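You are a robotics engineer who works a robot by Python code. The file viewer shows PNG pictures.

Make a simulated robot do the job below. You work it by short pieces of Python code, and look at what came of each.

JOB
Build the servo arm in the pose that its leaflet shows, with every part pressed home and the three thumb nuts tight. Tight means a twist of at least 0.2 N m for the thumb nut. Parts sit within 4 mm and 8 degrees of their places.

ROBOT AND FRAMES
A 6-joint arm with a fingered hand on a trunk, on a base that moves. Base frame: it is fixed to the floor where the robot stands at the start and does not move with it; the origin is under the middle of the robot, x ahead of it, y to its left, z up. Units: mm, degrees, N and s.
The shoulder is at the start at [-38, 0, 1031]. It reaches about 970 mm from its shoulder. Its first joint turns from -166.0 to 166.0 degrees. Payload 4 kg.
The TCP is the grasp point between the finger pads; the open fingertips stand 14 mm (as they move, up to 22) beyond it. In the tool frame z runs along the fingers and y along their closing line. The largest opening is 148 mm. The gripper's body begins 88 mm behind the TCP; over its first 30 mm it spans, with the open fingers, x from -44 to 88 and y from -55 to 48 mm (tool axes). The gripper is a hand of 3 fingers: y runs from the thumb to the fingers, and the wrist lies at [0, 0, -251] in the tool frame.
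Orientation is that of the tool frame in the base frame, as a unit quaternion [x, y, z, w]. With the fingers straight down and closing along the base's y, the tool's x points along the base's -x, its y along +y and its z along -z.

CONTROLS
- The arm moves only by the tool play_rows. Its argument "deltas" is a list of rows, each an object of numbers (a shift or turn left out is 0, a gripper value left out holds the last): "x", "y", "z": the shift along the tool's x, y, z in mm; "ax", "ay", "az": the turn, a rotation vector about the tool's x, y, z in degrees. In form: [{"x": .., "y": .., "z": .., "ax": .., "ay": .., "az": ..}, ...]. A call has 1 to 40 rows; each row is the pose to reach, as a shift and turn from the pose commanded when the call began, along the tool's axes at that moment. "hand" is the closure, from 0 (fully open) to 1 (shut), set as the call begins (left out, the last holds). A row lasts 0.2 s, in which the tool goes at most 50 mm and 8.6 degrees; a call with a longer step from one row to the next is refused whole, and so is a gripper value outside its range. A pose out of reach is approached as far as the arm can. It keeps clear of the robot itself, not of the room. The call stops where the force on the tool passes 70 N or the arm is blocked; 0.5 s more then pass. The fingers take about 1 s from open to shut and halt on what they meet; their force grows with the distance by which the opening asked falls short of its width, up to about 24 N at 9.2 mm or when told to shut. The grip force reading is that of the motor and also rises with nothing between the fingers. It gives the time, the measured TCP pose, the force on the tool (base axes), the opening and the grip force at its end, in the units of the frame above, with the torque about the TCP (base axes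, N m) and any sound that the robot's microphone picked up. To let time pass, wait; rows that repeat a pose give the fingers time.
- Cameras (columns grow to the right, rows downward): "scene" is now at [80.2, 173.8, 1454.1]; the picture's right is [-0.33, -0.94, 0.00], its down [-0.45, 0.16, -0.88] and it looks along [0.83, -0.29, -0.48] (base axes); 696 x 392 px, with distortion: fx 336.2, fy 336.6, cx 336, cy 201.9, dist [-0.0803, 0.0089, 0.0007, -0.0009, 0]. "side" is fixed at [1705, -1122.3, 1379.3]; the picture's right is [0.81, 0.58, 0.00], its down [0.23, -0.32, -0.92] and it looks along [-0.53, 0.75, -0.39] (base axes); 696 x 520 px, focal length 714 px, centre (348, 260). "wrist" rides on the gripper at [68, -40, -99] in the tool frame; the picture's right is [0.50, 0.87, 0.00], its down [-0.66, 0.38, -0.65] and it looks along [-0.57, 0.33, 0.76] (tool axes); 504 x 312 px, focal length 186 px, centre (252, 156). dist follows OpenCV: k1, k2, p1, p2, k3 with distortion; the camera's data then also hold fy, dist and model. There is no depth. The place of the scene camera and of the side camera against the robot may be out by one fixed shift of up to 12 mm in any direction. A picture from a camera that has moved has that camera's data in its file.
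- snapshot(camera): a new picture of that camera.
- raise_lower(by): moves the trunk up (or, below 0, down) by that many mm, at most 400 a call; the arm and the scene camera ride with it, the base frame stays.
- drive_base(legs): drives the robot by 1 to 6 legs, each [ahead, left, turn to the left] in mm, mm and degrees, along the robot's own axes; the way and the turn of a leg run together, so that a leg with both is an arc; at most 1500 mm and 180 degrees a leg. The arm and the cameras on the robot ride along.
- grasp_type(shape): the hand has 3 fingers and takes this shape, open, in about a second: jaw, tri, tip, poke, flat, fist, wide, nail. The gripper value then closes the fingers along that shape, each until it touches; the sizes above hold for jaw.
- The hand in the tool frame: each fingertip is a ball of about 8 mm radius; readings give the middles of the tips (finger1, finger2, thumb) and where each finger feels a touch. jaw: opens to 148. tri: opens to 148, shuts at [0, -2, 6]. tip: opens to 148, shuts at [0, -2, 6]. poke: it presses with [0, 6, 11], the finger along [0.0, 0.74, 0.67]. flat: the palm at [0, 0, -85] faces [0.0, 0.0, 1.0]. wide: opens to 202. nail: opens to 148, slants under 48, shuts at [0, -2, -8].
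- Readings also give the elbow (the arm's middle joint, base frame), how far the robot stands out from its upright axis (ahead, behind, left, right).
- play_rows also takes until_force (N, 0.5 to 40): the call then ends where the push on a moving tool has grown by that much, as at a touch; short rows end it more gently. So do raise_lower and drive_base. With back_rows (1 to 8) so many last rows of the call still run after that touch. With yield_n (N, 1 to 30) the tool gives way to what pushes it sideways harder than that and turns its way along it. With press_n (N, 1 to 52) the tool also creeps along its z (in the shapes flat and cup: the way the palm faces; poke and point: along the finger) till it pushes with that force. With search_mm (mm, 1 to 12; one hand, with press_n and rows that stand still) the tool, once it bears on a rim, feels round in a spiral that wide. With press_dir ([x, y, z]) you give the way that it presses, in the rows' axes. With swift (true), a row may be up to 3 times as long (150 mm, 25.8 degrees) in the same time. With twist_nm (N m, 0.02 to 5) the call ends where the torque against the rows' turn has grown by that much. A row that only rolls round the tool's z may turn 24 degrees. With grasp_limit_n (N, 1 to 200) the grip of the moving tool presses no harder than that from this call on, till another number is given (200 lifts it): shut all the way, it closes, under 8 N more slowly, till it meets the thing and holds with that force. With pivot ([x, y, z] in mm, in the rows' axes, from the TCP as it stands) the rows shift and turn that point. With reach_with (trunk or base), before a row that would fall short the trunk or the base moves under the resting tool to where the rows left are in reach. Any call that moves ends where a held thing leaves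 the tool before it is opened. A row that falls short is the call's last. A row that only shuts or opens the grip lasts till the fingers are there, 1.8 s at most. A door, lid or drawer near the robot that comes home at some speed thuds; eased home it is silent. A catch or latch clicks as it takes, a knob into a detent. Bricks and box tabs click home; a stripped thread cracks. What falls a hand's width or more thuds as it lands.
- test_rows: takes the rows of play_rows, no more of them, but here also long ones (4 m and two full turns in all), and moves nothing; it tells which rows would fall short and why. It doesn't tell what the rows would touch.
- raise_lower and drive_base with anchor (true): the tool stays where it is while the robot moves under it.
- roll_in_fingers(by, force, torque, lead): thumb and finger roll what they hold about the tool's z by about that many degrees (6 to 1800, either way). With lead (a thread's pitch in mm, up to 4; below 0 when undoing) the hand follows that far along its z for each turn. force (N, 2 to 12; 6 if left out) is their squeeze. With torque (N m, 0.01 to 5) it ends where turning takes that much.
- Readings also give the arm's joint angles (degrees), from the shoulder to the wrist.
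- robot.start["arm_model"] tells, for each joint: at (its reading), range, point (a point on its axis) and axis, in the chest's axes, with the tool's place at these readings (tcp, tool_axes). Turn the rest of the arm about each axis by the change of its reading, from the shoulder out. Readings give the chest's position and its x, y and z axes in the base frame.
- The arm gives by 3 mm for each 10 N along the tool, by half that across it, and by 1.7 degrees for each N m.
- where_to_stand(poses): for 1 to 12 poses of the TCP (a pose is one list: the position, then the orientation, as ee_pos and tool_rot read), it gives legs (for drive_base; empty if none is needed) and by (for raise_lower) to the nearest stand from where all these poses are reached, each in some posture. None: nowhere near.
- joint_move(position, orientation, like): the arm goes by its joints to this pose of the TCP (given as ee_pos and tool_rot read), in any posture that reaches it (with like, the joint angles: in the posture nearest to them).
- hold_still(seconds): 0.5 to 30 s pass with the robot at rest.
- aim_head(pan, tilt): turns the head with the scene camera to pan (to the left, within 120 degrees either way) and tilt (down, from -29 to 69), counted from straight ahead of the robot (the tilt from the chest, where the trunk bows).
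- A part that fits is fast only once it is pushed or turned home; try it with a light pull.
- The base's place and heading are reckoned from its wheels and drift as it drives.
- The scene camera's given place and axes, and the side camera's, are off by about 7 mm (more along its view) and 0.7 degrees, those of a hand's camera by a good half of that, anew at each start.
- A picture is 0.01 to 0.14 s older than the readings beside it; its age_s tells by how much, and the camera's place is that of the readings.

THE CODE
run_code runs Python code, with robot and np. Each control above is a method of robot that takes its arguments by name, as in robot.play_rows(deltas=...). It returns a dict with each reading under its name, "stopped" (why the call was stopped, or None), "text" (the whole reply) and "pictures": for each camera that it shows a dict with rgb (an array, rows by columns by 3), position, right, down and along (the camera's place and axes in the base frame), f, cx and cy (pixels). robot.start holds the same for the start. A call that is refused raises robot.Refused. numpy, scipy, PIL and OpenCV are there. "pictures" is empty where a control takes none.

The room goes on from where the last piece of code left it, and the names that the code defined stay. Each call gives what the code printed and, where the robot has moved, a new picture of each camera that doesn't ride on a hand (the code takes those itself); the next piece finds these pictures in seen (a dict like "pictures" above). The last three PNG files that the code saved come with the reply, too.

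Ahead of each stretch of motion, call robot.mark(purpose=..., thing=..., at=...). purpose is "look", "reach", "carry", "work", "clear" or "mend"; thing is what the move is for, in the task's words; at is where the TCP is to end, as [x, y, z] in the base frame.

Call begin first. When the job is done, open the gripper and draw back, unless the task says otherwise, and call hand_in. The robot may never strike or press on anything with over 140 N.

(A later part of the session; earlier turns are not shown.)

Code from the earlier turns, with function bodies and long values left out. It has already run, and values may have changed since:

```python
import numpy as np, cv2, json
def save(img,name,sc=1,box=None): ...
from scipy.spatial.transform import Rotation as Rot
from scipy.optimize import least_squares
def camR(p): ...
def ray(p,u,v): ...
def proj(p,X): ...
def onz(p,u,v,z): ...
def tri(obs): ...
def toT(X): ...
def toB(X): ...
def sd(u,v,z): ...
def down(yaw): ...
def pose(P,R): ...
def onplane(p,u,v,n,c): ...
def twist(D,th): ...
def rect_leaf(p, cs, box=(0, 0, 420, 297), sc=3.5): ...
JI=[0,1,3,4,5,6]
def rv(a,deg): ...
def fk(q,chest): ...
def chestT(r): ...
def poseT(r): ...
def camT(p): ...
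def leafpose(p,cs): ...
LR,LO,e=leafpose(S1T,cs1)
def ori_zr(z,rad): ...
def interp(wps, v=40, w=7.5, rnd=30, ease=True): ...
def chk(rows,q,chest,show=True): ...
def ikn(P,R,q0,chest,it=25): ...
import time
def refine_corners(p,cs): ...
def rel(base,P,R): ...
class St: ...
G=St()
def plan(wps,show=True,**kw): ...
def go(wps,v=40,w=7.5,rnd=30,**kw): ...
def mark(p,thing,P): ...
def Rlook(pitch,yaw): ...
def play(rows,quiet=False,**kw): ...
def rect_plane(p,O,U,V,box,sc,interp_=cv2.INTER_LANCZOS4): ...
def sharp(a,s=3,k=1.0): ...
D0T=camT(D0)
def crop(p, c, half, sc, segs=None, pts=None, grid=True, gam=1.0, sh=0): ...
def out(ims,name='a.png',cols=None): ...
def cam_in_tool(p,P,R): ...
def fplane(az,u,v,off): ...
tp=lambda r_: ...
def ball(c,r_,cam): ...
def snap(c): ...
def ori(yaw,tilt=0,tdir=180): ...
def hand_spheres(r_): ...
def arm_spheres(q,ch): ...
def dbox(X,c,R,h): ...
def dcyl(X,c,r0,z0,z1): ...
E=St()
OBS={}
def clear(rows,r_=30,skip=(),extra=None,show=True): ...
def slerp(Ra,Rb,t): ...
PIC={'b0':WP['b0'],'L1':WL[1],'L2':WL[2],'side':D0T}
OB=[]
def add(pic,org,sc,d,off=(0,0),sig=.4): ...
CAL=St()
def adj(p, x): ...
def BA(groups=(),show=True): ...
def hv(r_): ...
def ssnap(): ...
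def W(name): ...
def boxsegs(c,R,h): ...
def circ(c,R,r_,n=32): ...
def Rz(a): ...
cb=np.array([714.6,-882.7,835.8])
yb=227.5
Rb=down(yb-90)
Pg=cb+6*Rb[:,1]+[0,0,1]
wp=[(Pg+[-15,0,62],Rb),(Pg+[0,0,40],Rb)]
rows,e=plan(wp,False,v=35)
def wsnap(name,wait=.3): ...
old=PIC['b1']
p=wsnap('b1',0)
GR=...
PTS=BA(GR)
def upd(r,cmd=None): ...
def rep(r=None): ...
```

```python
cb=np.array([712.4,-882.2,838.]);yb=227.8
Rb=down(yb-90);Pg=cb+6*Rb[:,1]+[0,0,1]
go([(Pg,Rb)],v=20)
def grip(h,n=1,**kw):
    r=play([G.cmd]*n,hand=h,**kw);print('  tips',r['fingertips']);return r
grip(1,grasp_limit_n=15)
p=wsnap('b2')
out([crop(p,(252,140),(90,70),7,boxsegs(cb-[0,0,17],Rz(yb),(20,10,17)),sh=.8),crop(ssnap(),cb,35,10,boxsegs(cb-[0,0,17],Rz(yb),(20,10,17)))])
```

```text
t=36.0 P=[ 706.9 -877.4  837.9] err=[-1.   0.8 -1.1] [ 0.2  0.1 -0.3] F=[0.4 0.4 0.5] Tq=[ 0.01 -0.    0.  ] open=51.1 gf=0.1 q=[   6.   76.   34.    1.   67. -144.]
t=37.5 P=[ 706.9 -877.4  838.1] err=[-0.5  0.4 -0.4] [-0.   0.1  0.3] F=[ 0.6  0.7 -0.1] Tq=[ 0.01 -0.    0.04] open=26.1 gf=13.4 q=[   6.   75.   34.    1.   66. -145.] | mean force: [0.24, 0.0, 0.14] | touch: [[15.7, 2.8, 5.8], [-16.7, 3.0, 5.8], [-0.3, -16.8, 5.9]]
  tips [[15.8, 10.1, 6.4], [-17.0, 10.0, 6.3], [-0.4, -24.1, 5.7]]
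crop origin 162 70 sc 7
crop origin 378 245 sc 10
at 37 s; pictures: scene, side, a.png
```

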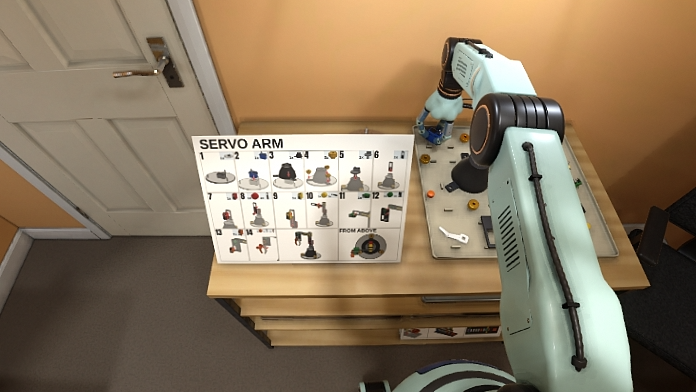

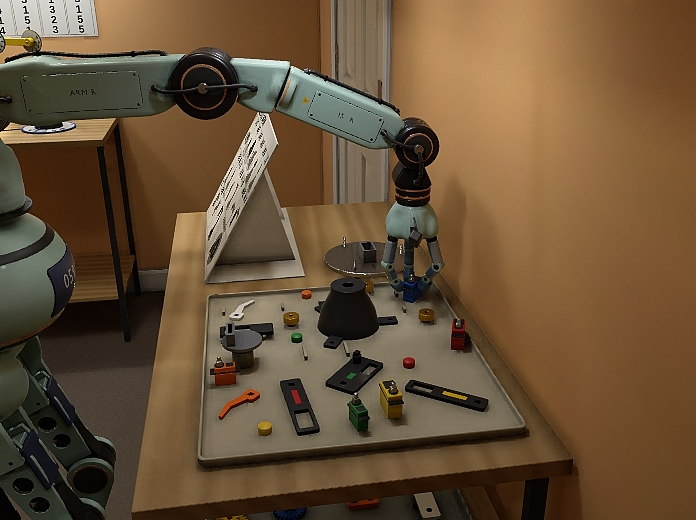

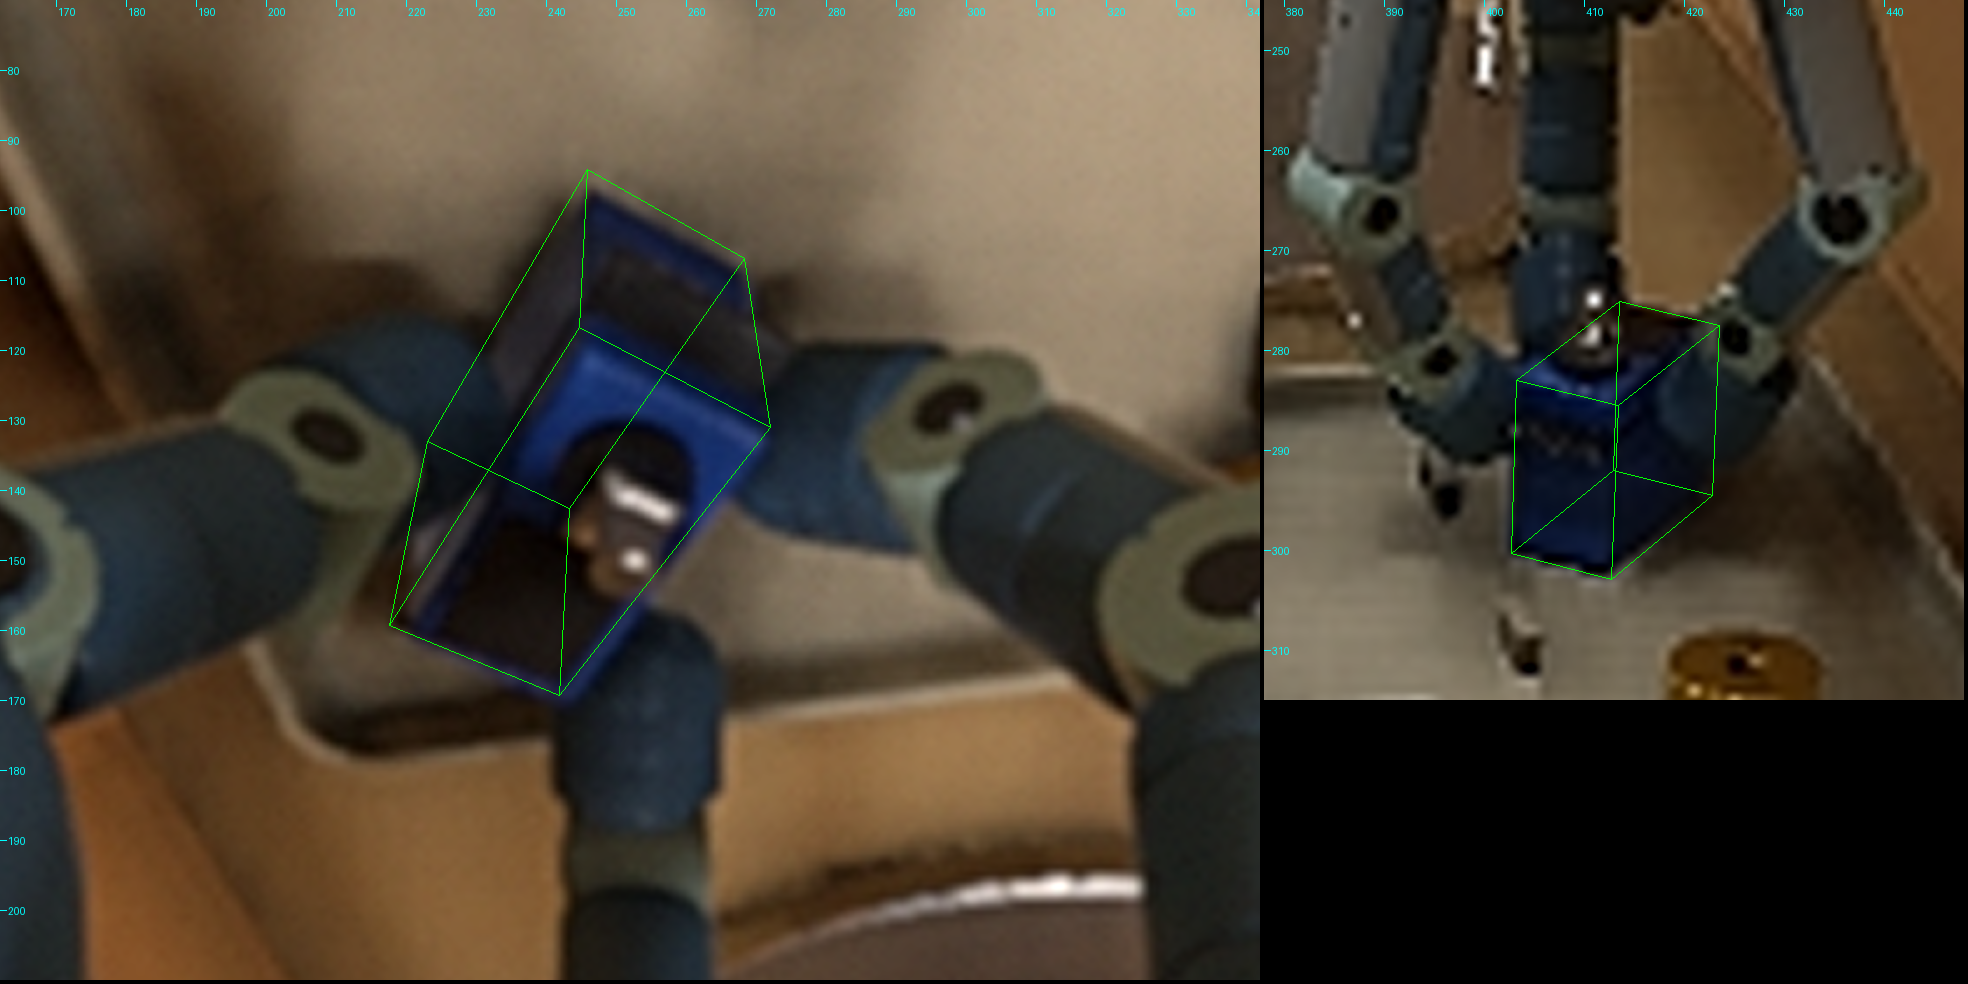

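```python
E.LO=LO-LR[:,2]*4+np.array([0,-8,-2])
ks=np.array([666.9,-698.5,835.]);Rk=down(-0.7)
Pk=ks+7*Rk[:,1]
P0=G.cmd[0].copy()
wp=[(P0+[0,0,35],Rb),(np.array([690,-800,895.]),down(68)),(Pk+[0,0,56],Rk),(Pk+[0,0,44],Rk)]
rows,e=plan(wp,False,v=30,rnd=15);b=clear(rows,24)
mark('carry','blue servo',Pk+[0,0,10])
if e<1 and min(v[0] for v in b.values())>12:
    play(rows)
    p=wsnap('k0');sp=ssnap()
    def heldbox(c,h,Rl=np.eye(3)): return boxsegs(G.P+G.R@np.array(c,float),G.R@Rl,h)
    sg=heldbox([0,-7,17],(20,10,17))+[(x,(255,255,0)) for x in boxsegs(ks-[0,0,13.2],Rz(89.3),(24.1,13.5,13.2))]
    out([crop(p,(252,115),(90,75),7,sg,sh=.8),crop(sp,ks+[0,0,15],35,10,sg)])
```

```text
n 22 maxerr 0.0 qmin [  -9.   62.   34.   -1.   60. -144.] qmax [ 6. 74. 53.  1. 68. 10.] end [-9. 63. 53. -1. 60. 10.] maxstep [1. 2. 2. 0. 1. 8.]
{'wall': (47.0, 0, 25), 'table': (38.0, 0, 31), 'cone': (57.6, 0, 3)}
t=42.4 P=[ 674.6 -698.6  879.5] err=[ 0.7 -0.   0.5] [-0.1 -0.1  0.1] F=[-0.2 -0.2 -0.3] Tq=[ 0.02 -0.01  0.04] open=23.7 gf=15.2 q=[-9. 63. 53. -1. 59. 10.] | touch: [-, -, [-0.7, -18.1, 4.8]]
crop origin 162 40 sc 7
crop origin 332 204 sc 10
at 42 s; pictures: scene, side, a.png
```

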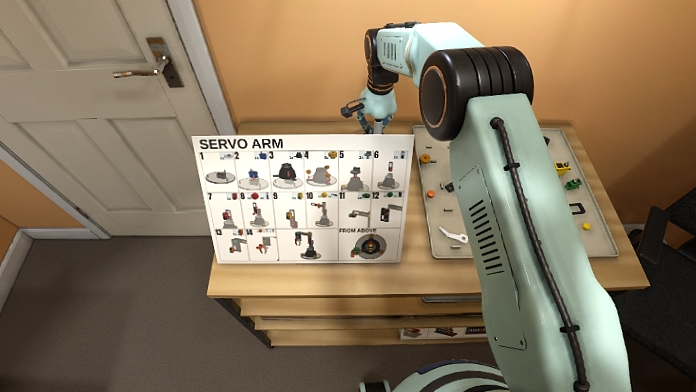

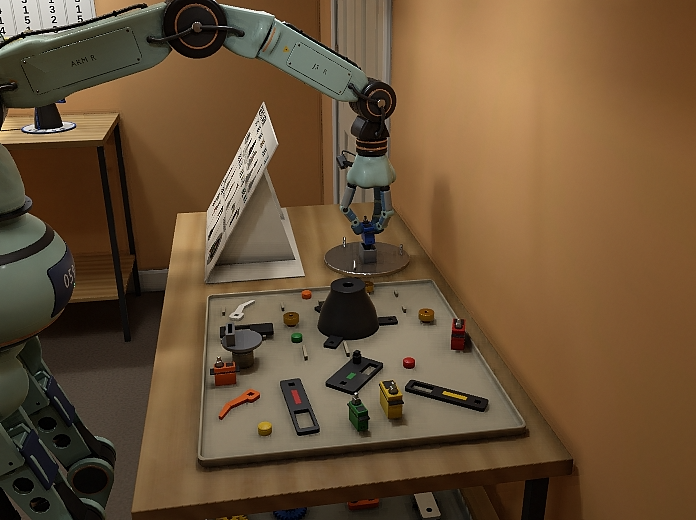

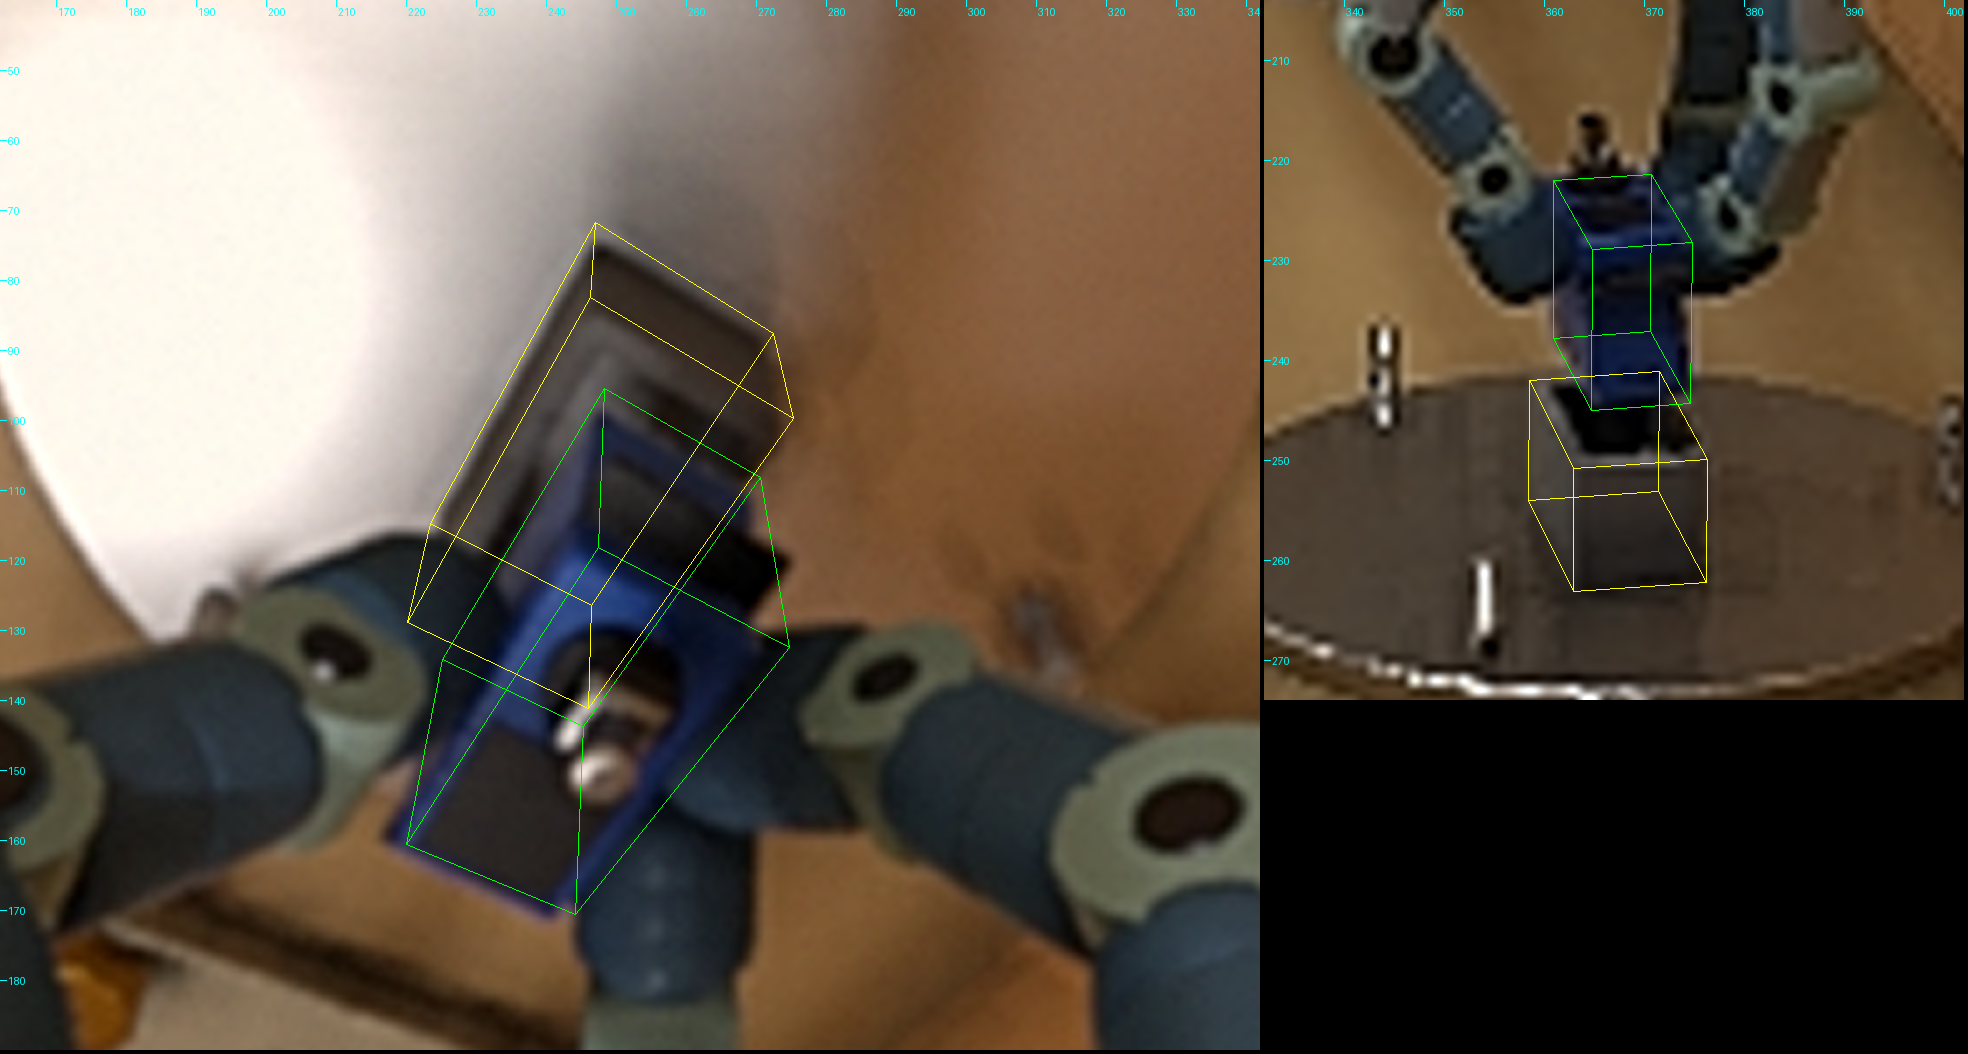

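```python
print(G.r['fingertips'],G.rs['text'])
out([crop(p,(250,122),(45,58),10,sh=1.2,gam=.7),crop(sp,ks+[0,0,15],(20,29),20,gam=.6)])
```

```text
Traceback (most recent call last):
  File "code30", line 2, in <module>
    print(G.r['fingertips'],G.rs['text'])
                            ^^^^
AttributeError: 'St' object has no attribute 'rs'. Did you mean: 'r'?
at 42 s; pictures: none, as the robot has not moved
```

```python
print(G.r['fingertips'])
for k in ('b0','b1','b2','k0'):
    t=cam_in_tool(PIC[k],PIC[k]['P'],PIC[k]['R']);print(k,t['position'],t['along'].round(4).tolist(),t['right'].round(4).tolist())
out([crop(p,(250,122),(45,58),10,sh=1.2,gam=.7),crop(sp,ks+[0,0,15],(20,29),20,gam=.6)])
```

```text
[[5.6, 8.2, 2.0], [-5.8, 7.8, 2.3], [-0.2, -22.7, 5.7]]
b0 [  69.38  -39.03 -100.26] [-0.5666, 0.3258, 0.7568] [0.4991, 0.8665, 0.0006]
b1 [ 69.   -37.57 -99.42] [-0.5646, 0.3265, 0.758] [0.5016, 0.8651, 0.0011]
b2 [ 68.83 -39.19 -99.32] [-0.5675, 0.3267, 0.7558] [0.5009, 0.8656, 0.0019]
k0 [ 68.49 -40.74 -98.98] [-0.5661, 0.3267, 0.7569] [0.5009, 0.8655, 0.001]
crop origin 205 64 sc 10
crop origin 347 210 sc 20
at 42 s; pictures: a.png
```

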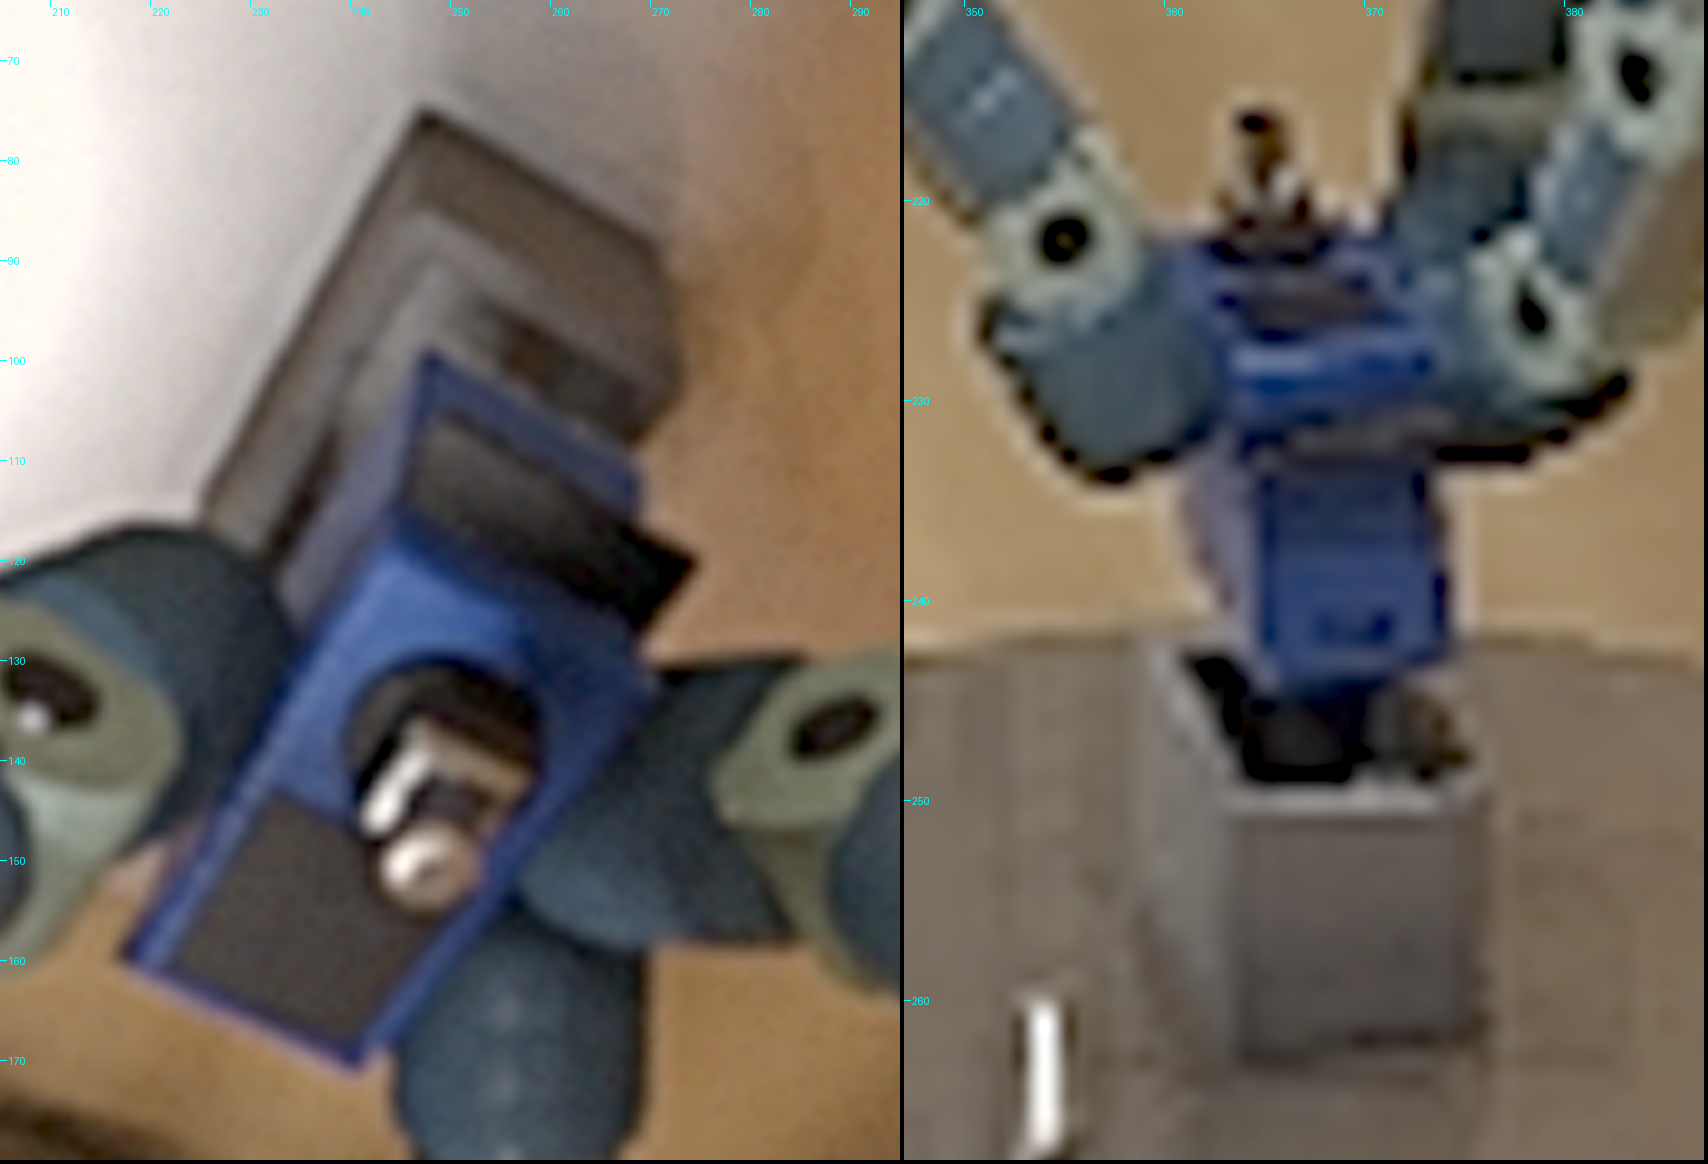

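```python
def px(cam,org,sc,lst,off=(0,0),sig=.4): return [(cam,np.array(m,float),org[0]+(X-off[0])/sc,org[1]+(Y-off[1])/sc,sig) for m,(X,Y) in lst]
def fit(obs,P0,R0,sp=(3,3,3),sr=(4,4,4),show=True):
    # rigid fit, priors along the table axes
    P0=np.array(P0,float)
    def pr(x): return P0+x[:3],cv2.Rodrigues(np.radians(x[3:]))[0]@R0
    def res(x):
        P,R=pr(x);return np.concatenate([(proj(c,P+R@m)[0]-[u,v])/sg for c,m,u,v,sg in obs]+[x[:3]/sp,x[3:]/sr])
    f=least_squares(res,np.zeros(6),loss='soft_l1',f_scale=2);sg=np.sqrt(np.diag(np.linalg.inv(f.jac.T@f.jac)))
    P,R=pr(f.x)
    if show:print('fit P',P.round(1),'d',f.x.round(1),'+-',sg.round(1),'res',(np.linalg.norm(f.fun[:-6].reshape(-1,2),axis=1)*[o[4] for o in obs]).round(1))
    return P,R
# servo frame: x to the shaft end, z up, origin at the middle of the top face
o=px(p,(205,64),10,[((20,10,-34),(428,350)),((20,-10,-34),(637,476)),((20,10,0),(397,527)),((20,-10,0),(657,680)),((-20,-10,0),(362,1078)),((-20,10,0),(120,955))])
o2=px(sp,(347,210),20,[((-20,10,-34),(1268,692)),((-20,-10,-34),(1450,672)),((-20,10,0),(1235,352)),((-20,-10,0),(1437,342)),((20,10,0),(1165,235)),((20,-10,0),(1385,228))],(904,0))
Ps,Rs_=fit(o,G.P+G.R@[0,-7,0],Rz(89.3));Ps,Rs_=fit(o+o2,G.P+G.R@[0,-7,0],Rz(89.3))
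print('bottom',Ps+Rs_@[0,0,-34])
ok=px(p,(205,64),10,[((24.1,13.5,-26.3),(424,108)),((24.1,-13.5,-26.3),(665,250)),((24.1,13.5,0),(423,213))])
fit(ok,ks,Rz(89.3),sp=(3,3,1),sr=(.01,.01,.5))
add('k0',(205,64),10,dict(kfr=(423,213),kfbr=(424,108),kfbw=(665,250)))
```

```text
fit P [ 666.2 -700.6  877.3] d [-1.4 -2.1 -2.2 -3.5 -4.6 -0.6] +- [0.2 0.4 0.7 0.5 0.5 0.4] res [0.4 0.4 0.2 0.3 0.5 0.4]
fit P [ 665.5 -699.   880.1] d [-2.1 -0.5  0.6 -3.6 -4.  -0.8] +- [0.2 0.2 0.3 0.5 0.5 0.4] res [1.1 0.5 0.3 1.2 0.7 1.4 0.4 0.6 0.9 0.1 1.  1.1]
bottom [ 667.89 -701.2   846.26]
fit P [ 668.3 -700.4  834.2] d [ 1.4 -1.9 -0.8 -0.   0.   0.1] +- [0.4 0.4 1.1 0.  0.  0.5] res [0.5 1.3 0.6]
at 42 s; pictures: none, as the robot has not moved
```

```python
def about(pose,piv,Rd,shift=(0,0,0)):
    P,R=pose;piv=np.array(piv,float);return (piv+Rd@(P-piv)+np.array(shift,float),Rd@R)
piv=np.array([667.9,-701.2,846.3])
tg=about((G.P,G.R),piv,rv([0,1,0],3.6)@rv([1,0,0],.8)@Rz(.5),(0.2,0.6,-9))
go([tg],v=8)
mark('work','blue servo',tg[0]-[0,0,27])
r=play([G.cmd]*3,press_n=12,search_mm=4,press_dir=list(G.cmd[1].T@[0,0,-1.]));print(r['fingertips'])
p=wsnap('k1');sp=ssnap()
out([crop(p,(250,130),(55,58),8,sh=1.,gam=.7),crop(sp,ks+[0,0,15],(25,29),16,gam=.6)])
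```

```text
t=43.0 P=[ 676.4 -698.8  871. ] err=[-0.5 -0.4  1. ] [ 0.1 -0.1 -0. ] F=[-0.  -0.1 -0.5] Tq=[-0.04 -0.02 -0.01] open=23.6 gf=14.5 q=[-9. 68. 45.  1. 66.  8.] | touch: [-, -, [-0.4, -18.4, 4.2]]
t=46.3 P=[ 675.5 -698.5  847.3] err=[0. 0. 0.] [0. 0. 0.] F=[-1.8  0.3  1.6] Tq=[ 0.01  0.02 -0.04] open=25.0 gf=15.1 q=[-9. 70. 42.  1. 66.  8.] | mean force: [-0.57, 0.11, 3.92] | touch: [-, -, [0.4, -18.8, 6.8]] | the tool went since the first touch: [0.7, -0.5, -17.0] | stopped in row 3: it sank and bears again, or is held from two sides; the commanded pose is now the measured one
[[6.1, 6.7, 0.5], [-5.6, 7.7, 1.7], [-0.2, -22.7, 5.7]]
crop origin 195 72 sc 8
crop origin 342 210 sc 16
at 46 s; pictures: scene, side, a.png
```

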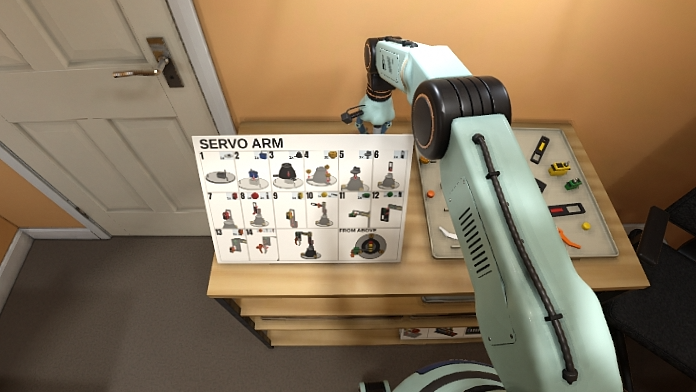

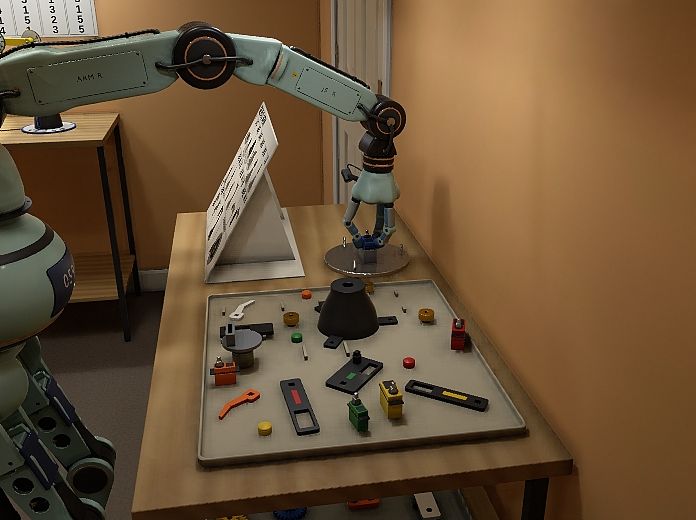

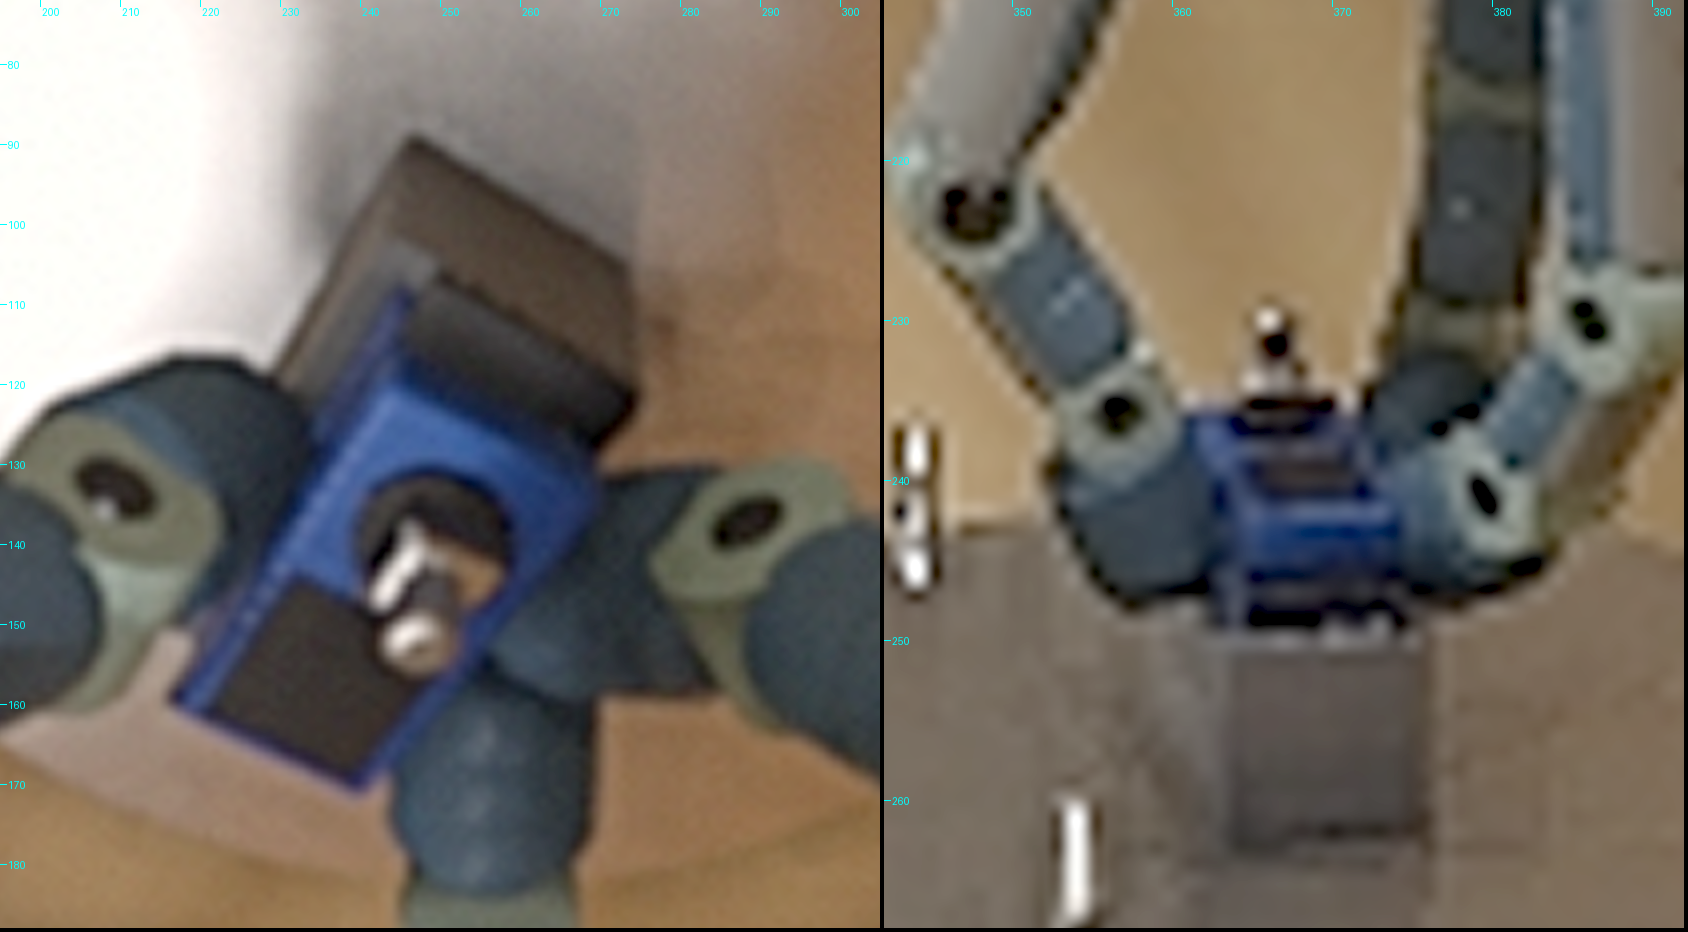

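```python
R0=down(-0.7);cs=np.array([667.3,-689.6,0])
mark('work','blue servo',[667.3,-689.6,875])
grip(hv(31))
go([(G.cmd[0]+[-1,1,22],R0),(np.array([667.3,-689.6,884.]),R0)],v=20,rnd=8)
grip(1)
r=play([G.cmd]*10,press_n=20);print(r['fingertips'])
p=wsnap('k2');sp=ssnap()
out([crop(p,(250,115),(55,58),8,sh=1.,gam=.7),crop(sp,ks+[0,0,15],(25,29),16,gam=.6)])
```

```text
t=47.6 P=[ 677.6 -698.9  846.8] err=[ 2.2 -0.4 -0.5] [0. 0. 0.] F=[-0.1 -0.5  0.9] Tq=[-0.01  0.03  0.01] open=48.1 gf=0.0 q=[-9. 71. 42.  1. 66.  8.] | mean force: [-0.67, -0.44, 1.4]
  tips [[27.0, 16.2, 5.8], [-27.9, 16.1, 5.8], [0.1, -30.5, 6.4]]
t=48.8 P=[ 667.2 -690.5  884.4] err=[-0.1 -0.9  0.4] [-0.2  0.2  0.1] F=[-0.3  0.8  0.7] Tq=[-0.01 -0.01 -0.01] open=47.2 gf=0.1 q=[-10.  61.  55.  -1.  59.  10.]
t=51.3 P=[ 667.2 -690.6  884.2] err=[-0.  -0.5  0. ] [-0.1  0.1  0.1] F=[-0.4  0.  -0.4] Tq=[-0.02 -0.02  0.04] open=0.0 gf=15.1 q=[-10.  62.  55.  -1.  59.  10.] | mean force: [-0.02, -0.03, -0.19]
  tips [[4.7, 2.8, 6.4], [-6.8, 3.1, 6.2], [0.2, -6.2, 6.1]]
t=53.5 P=[ 670.1 -687.9  873.9] err=[0. 0. 0.] [0. 0. 0.] F=[ 1.7  3.5 21. ] Tq=[0.04 0.02 0.03] open=0.0 gf=4.5 q=[-10.  63.  54.  -1.  58.  10.] | mean force: [-0.5, 2.21, 14.81] | touch: [[1.3, 0.5, 10.3], -, [-1.3, -3.3, 9.4]] | heard: snap
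[[4.7, 1.7, 5.7], [-7.7, 2.7, 6.9], [0.0, -7.5, 7.2]]
crop origin 195 57 sc 8
crop origin 342 210 sc 16
at 54 s; pictures: scene, side, a.png
```

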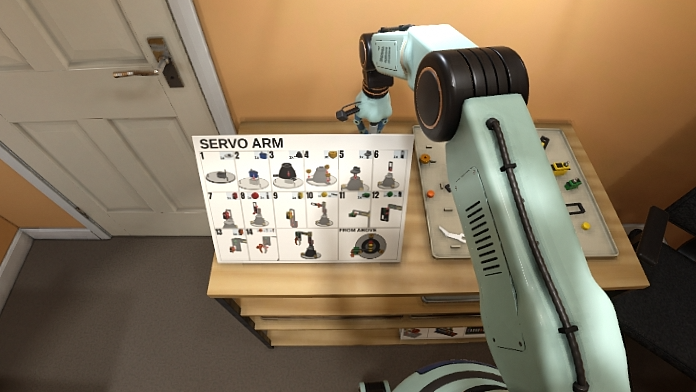

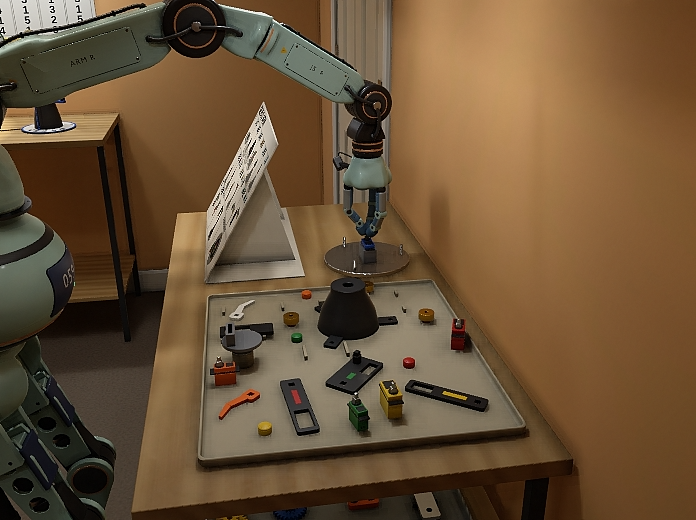

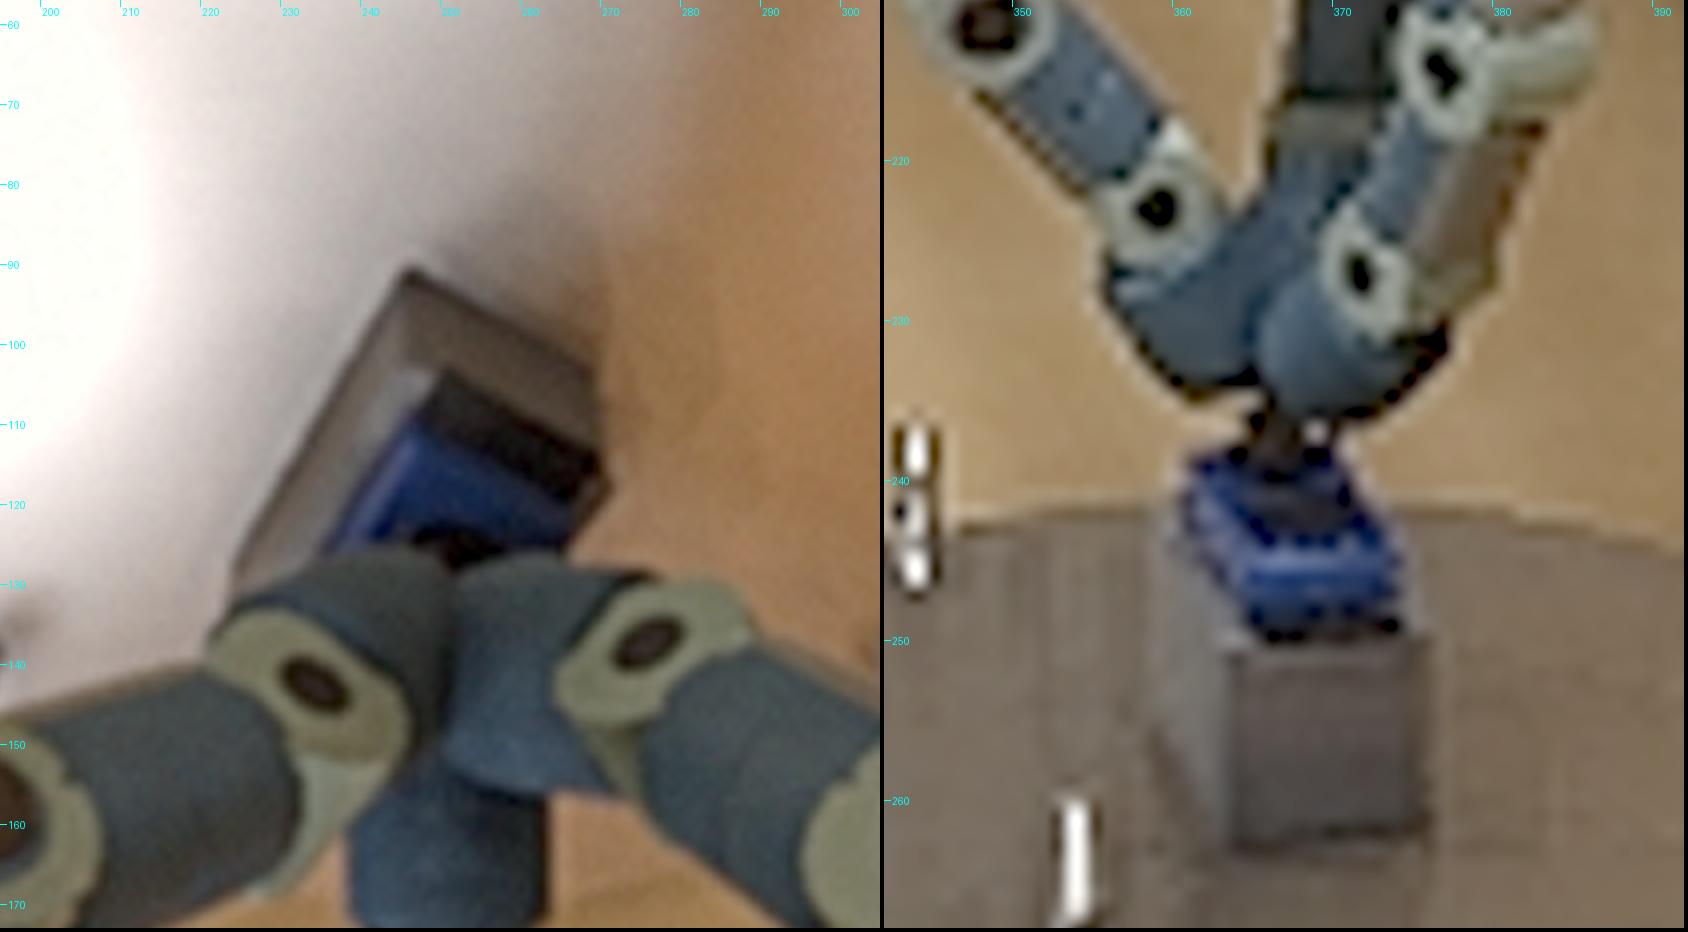

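```python
SD=adj(D0T,CAL.s)
cc=np.array([579.1,-959.8,804.8])
print(onplane(SD,323+270/11,238+510/11,[0,1,0],cc[1]))
prof=[(0,50),(15,48.5),(30,45),(45,39.5),(60,33),(74,27.5)]
out(crop(SD,cc+[0,0,35],(55,42),10,[circ(cc+[0,0,h],np.eye(3),r_) for h,r_ in prof],gam=.6))
```

```text
[ 578.79 -959.8   877.3 ]
crop origin 293 263 sc 10
at 54 s; pictures: a.png
```

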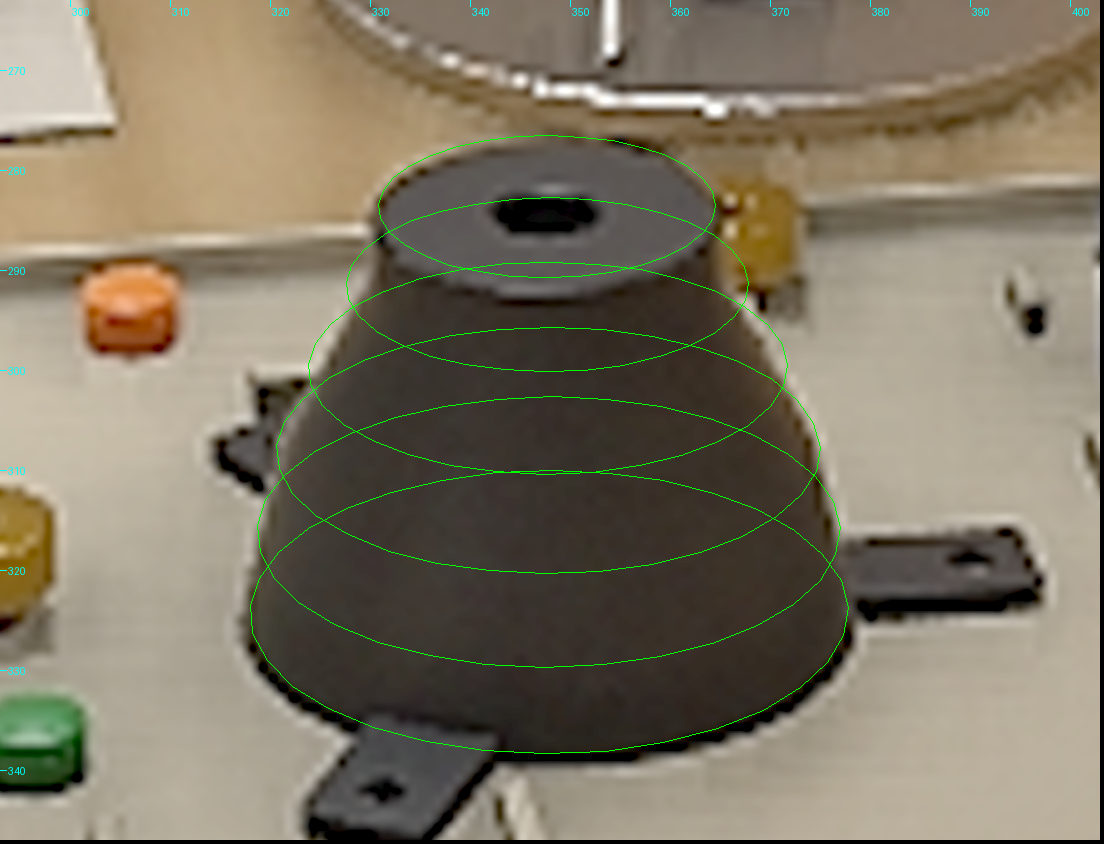

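```python
Rc=down(59.5-1.9);Pc=np.array([579.0,-959.8,878.3])
mark('clear','blue servo',G.cmd[0]+[0,0,20])
go([(G.cmd[0]+[-2,-2,18],G.cmd[1])],v=20)
mark('reach','housing',Pc)
wp=[(np.array([655,-720,915.]),slerp(G.cmd[1],Rc,.2)),(Pc+[5,25,42],Rc),(Pc+[0,0,25],Rc)]
rows,e=plan(wp,False,rnd=15);b=clear(rows,46)
play(rows,hand=hv(46))
p=wsnap('c0')
tabs=lambda c,a:[circ(c+Rz(a+k*120)@[71.5,0,3],np.eye(3),3.2,12) for k in range(3)]
out(crop(p,(252,95),(150,95),5,[circ(cc+[0,0,72.5],np.eye(3),27.5),circ(cc,np.eye(3),50.5)]+tabs(cc,-1.9),sh=.8,gam=.7))
```

```text
t=54.2 P=[ 664.3 -691.9  881. ] err=[ -3.8  -2.1 -10.9] [-0.2  0.4  0.1] F=[ 0.2 -0.1  1. ] Tq=[-0.   -0.01 -0.01] open=0.0 gf=7.2 q=[-10.  61.  56.  -1.  58.  10.]
n 10 maxerr 0.01 qmin [ -9.  46.  58.  -1.  47. -74.] qmax [15. 59. 81.  2. 58.  6.] end [ 15.  48.  81.   2.  47. -74.] maxstep [ 3.  3.  5.  0.  2. 11.]
{'leaflet': (50.9, 4, 37), 'cone': (8.8, 9, 20)}
t=56.8 P=[ 576.9 -959.5  898.4] err=[-2.1  0.3 -4.9] [0.2 0.4 0.1] F=[-0.6 -0.1  0.3] Tq=[-0.04  0.02  0.02] open=76.1 gf=0.1 q=[ 15.  48.  81.   2.  47. -75.]
crop origin 102 0 sc 5
at 57 s; pictures: scene, side, a.png
```

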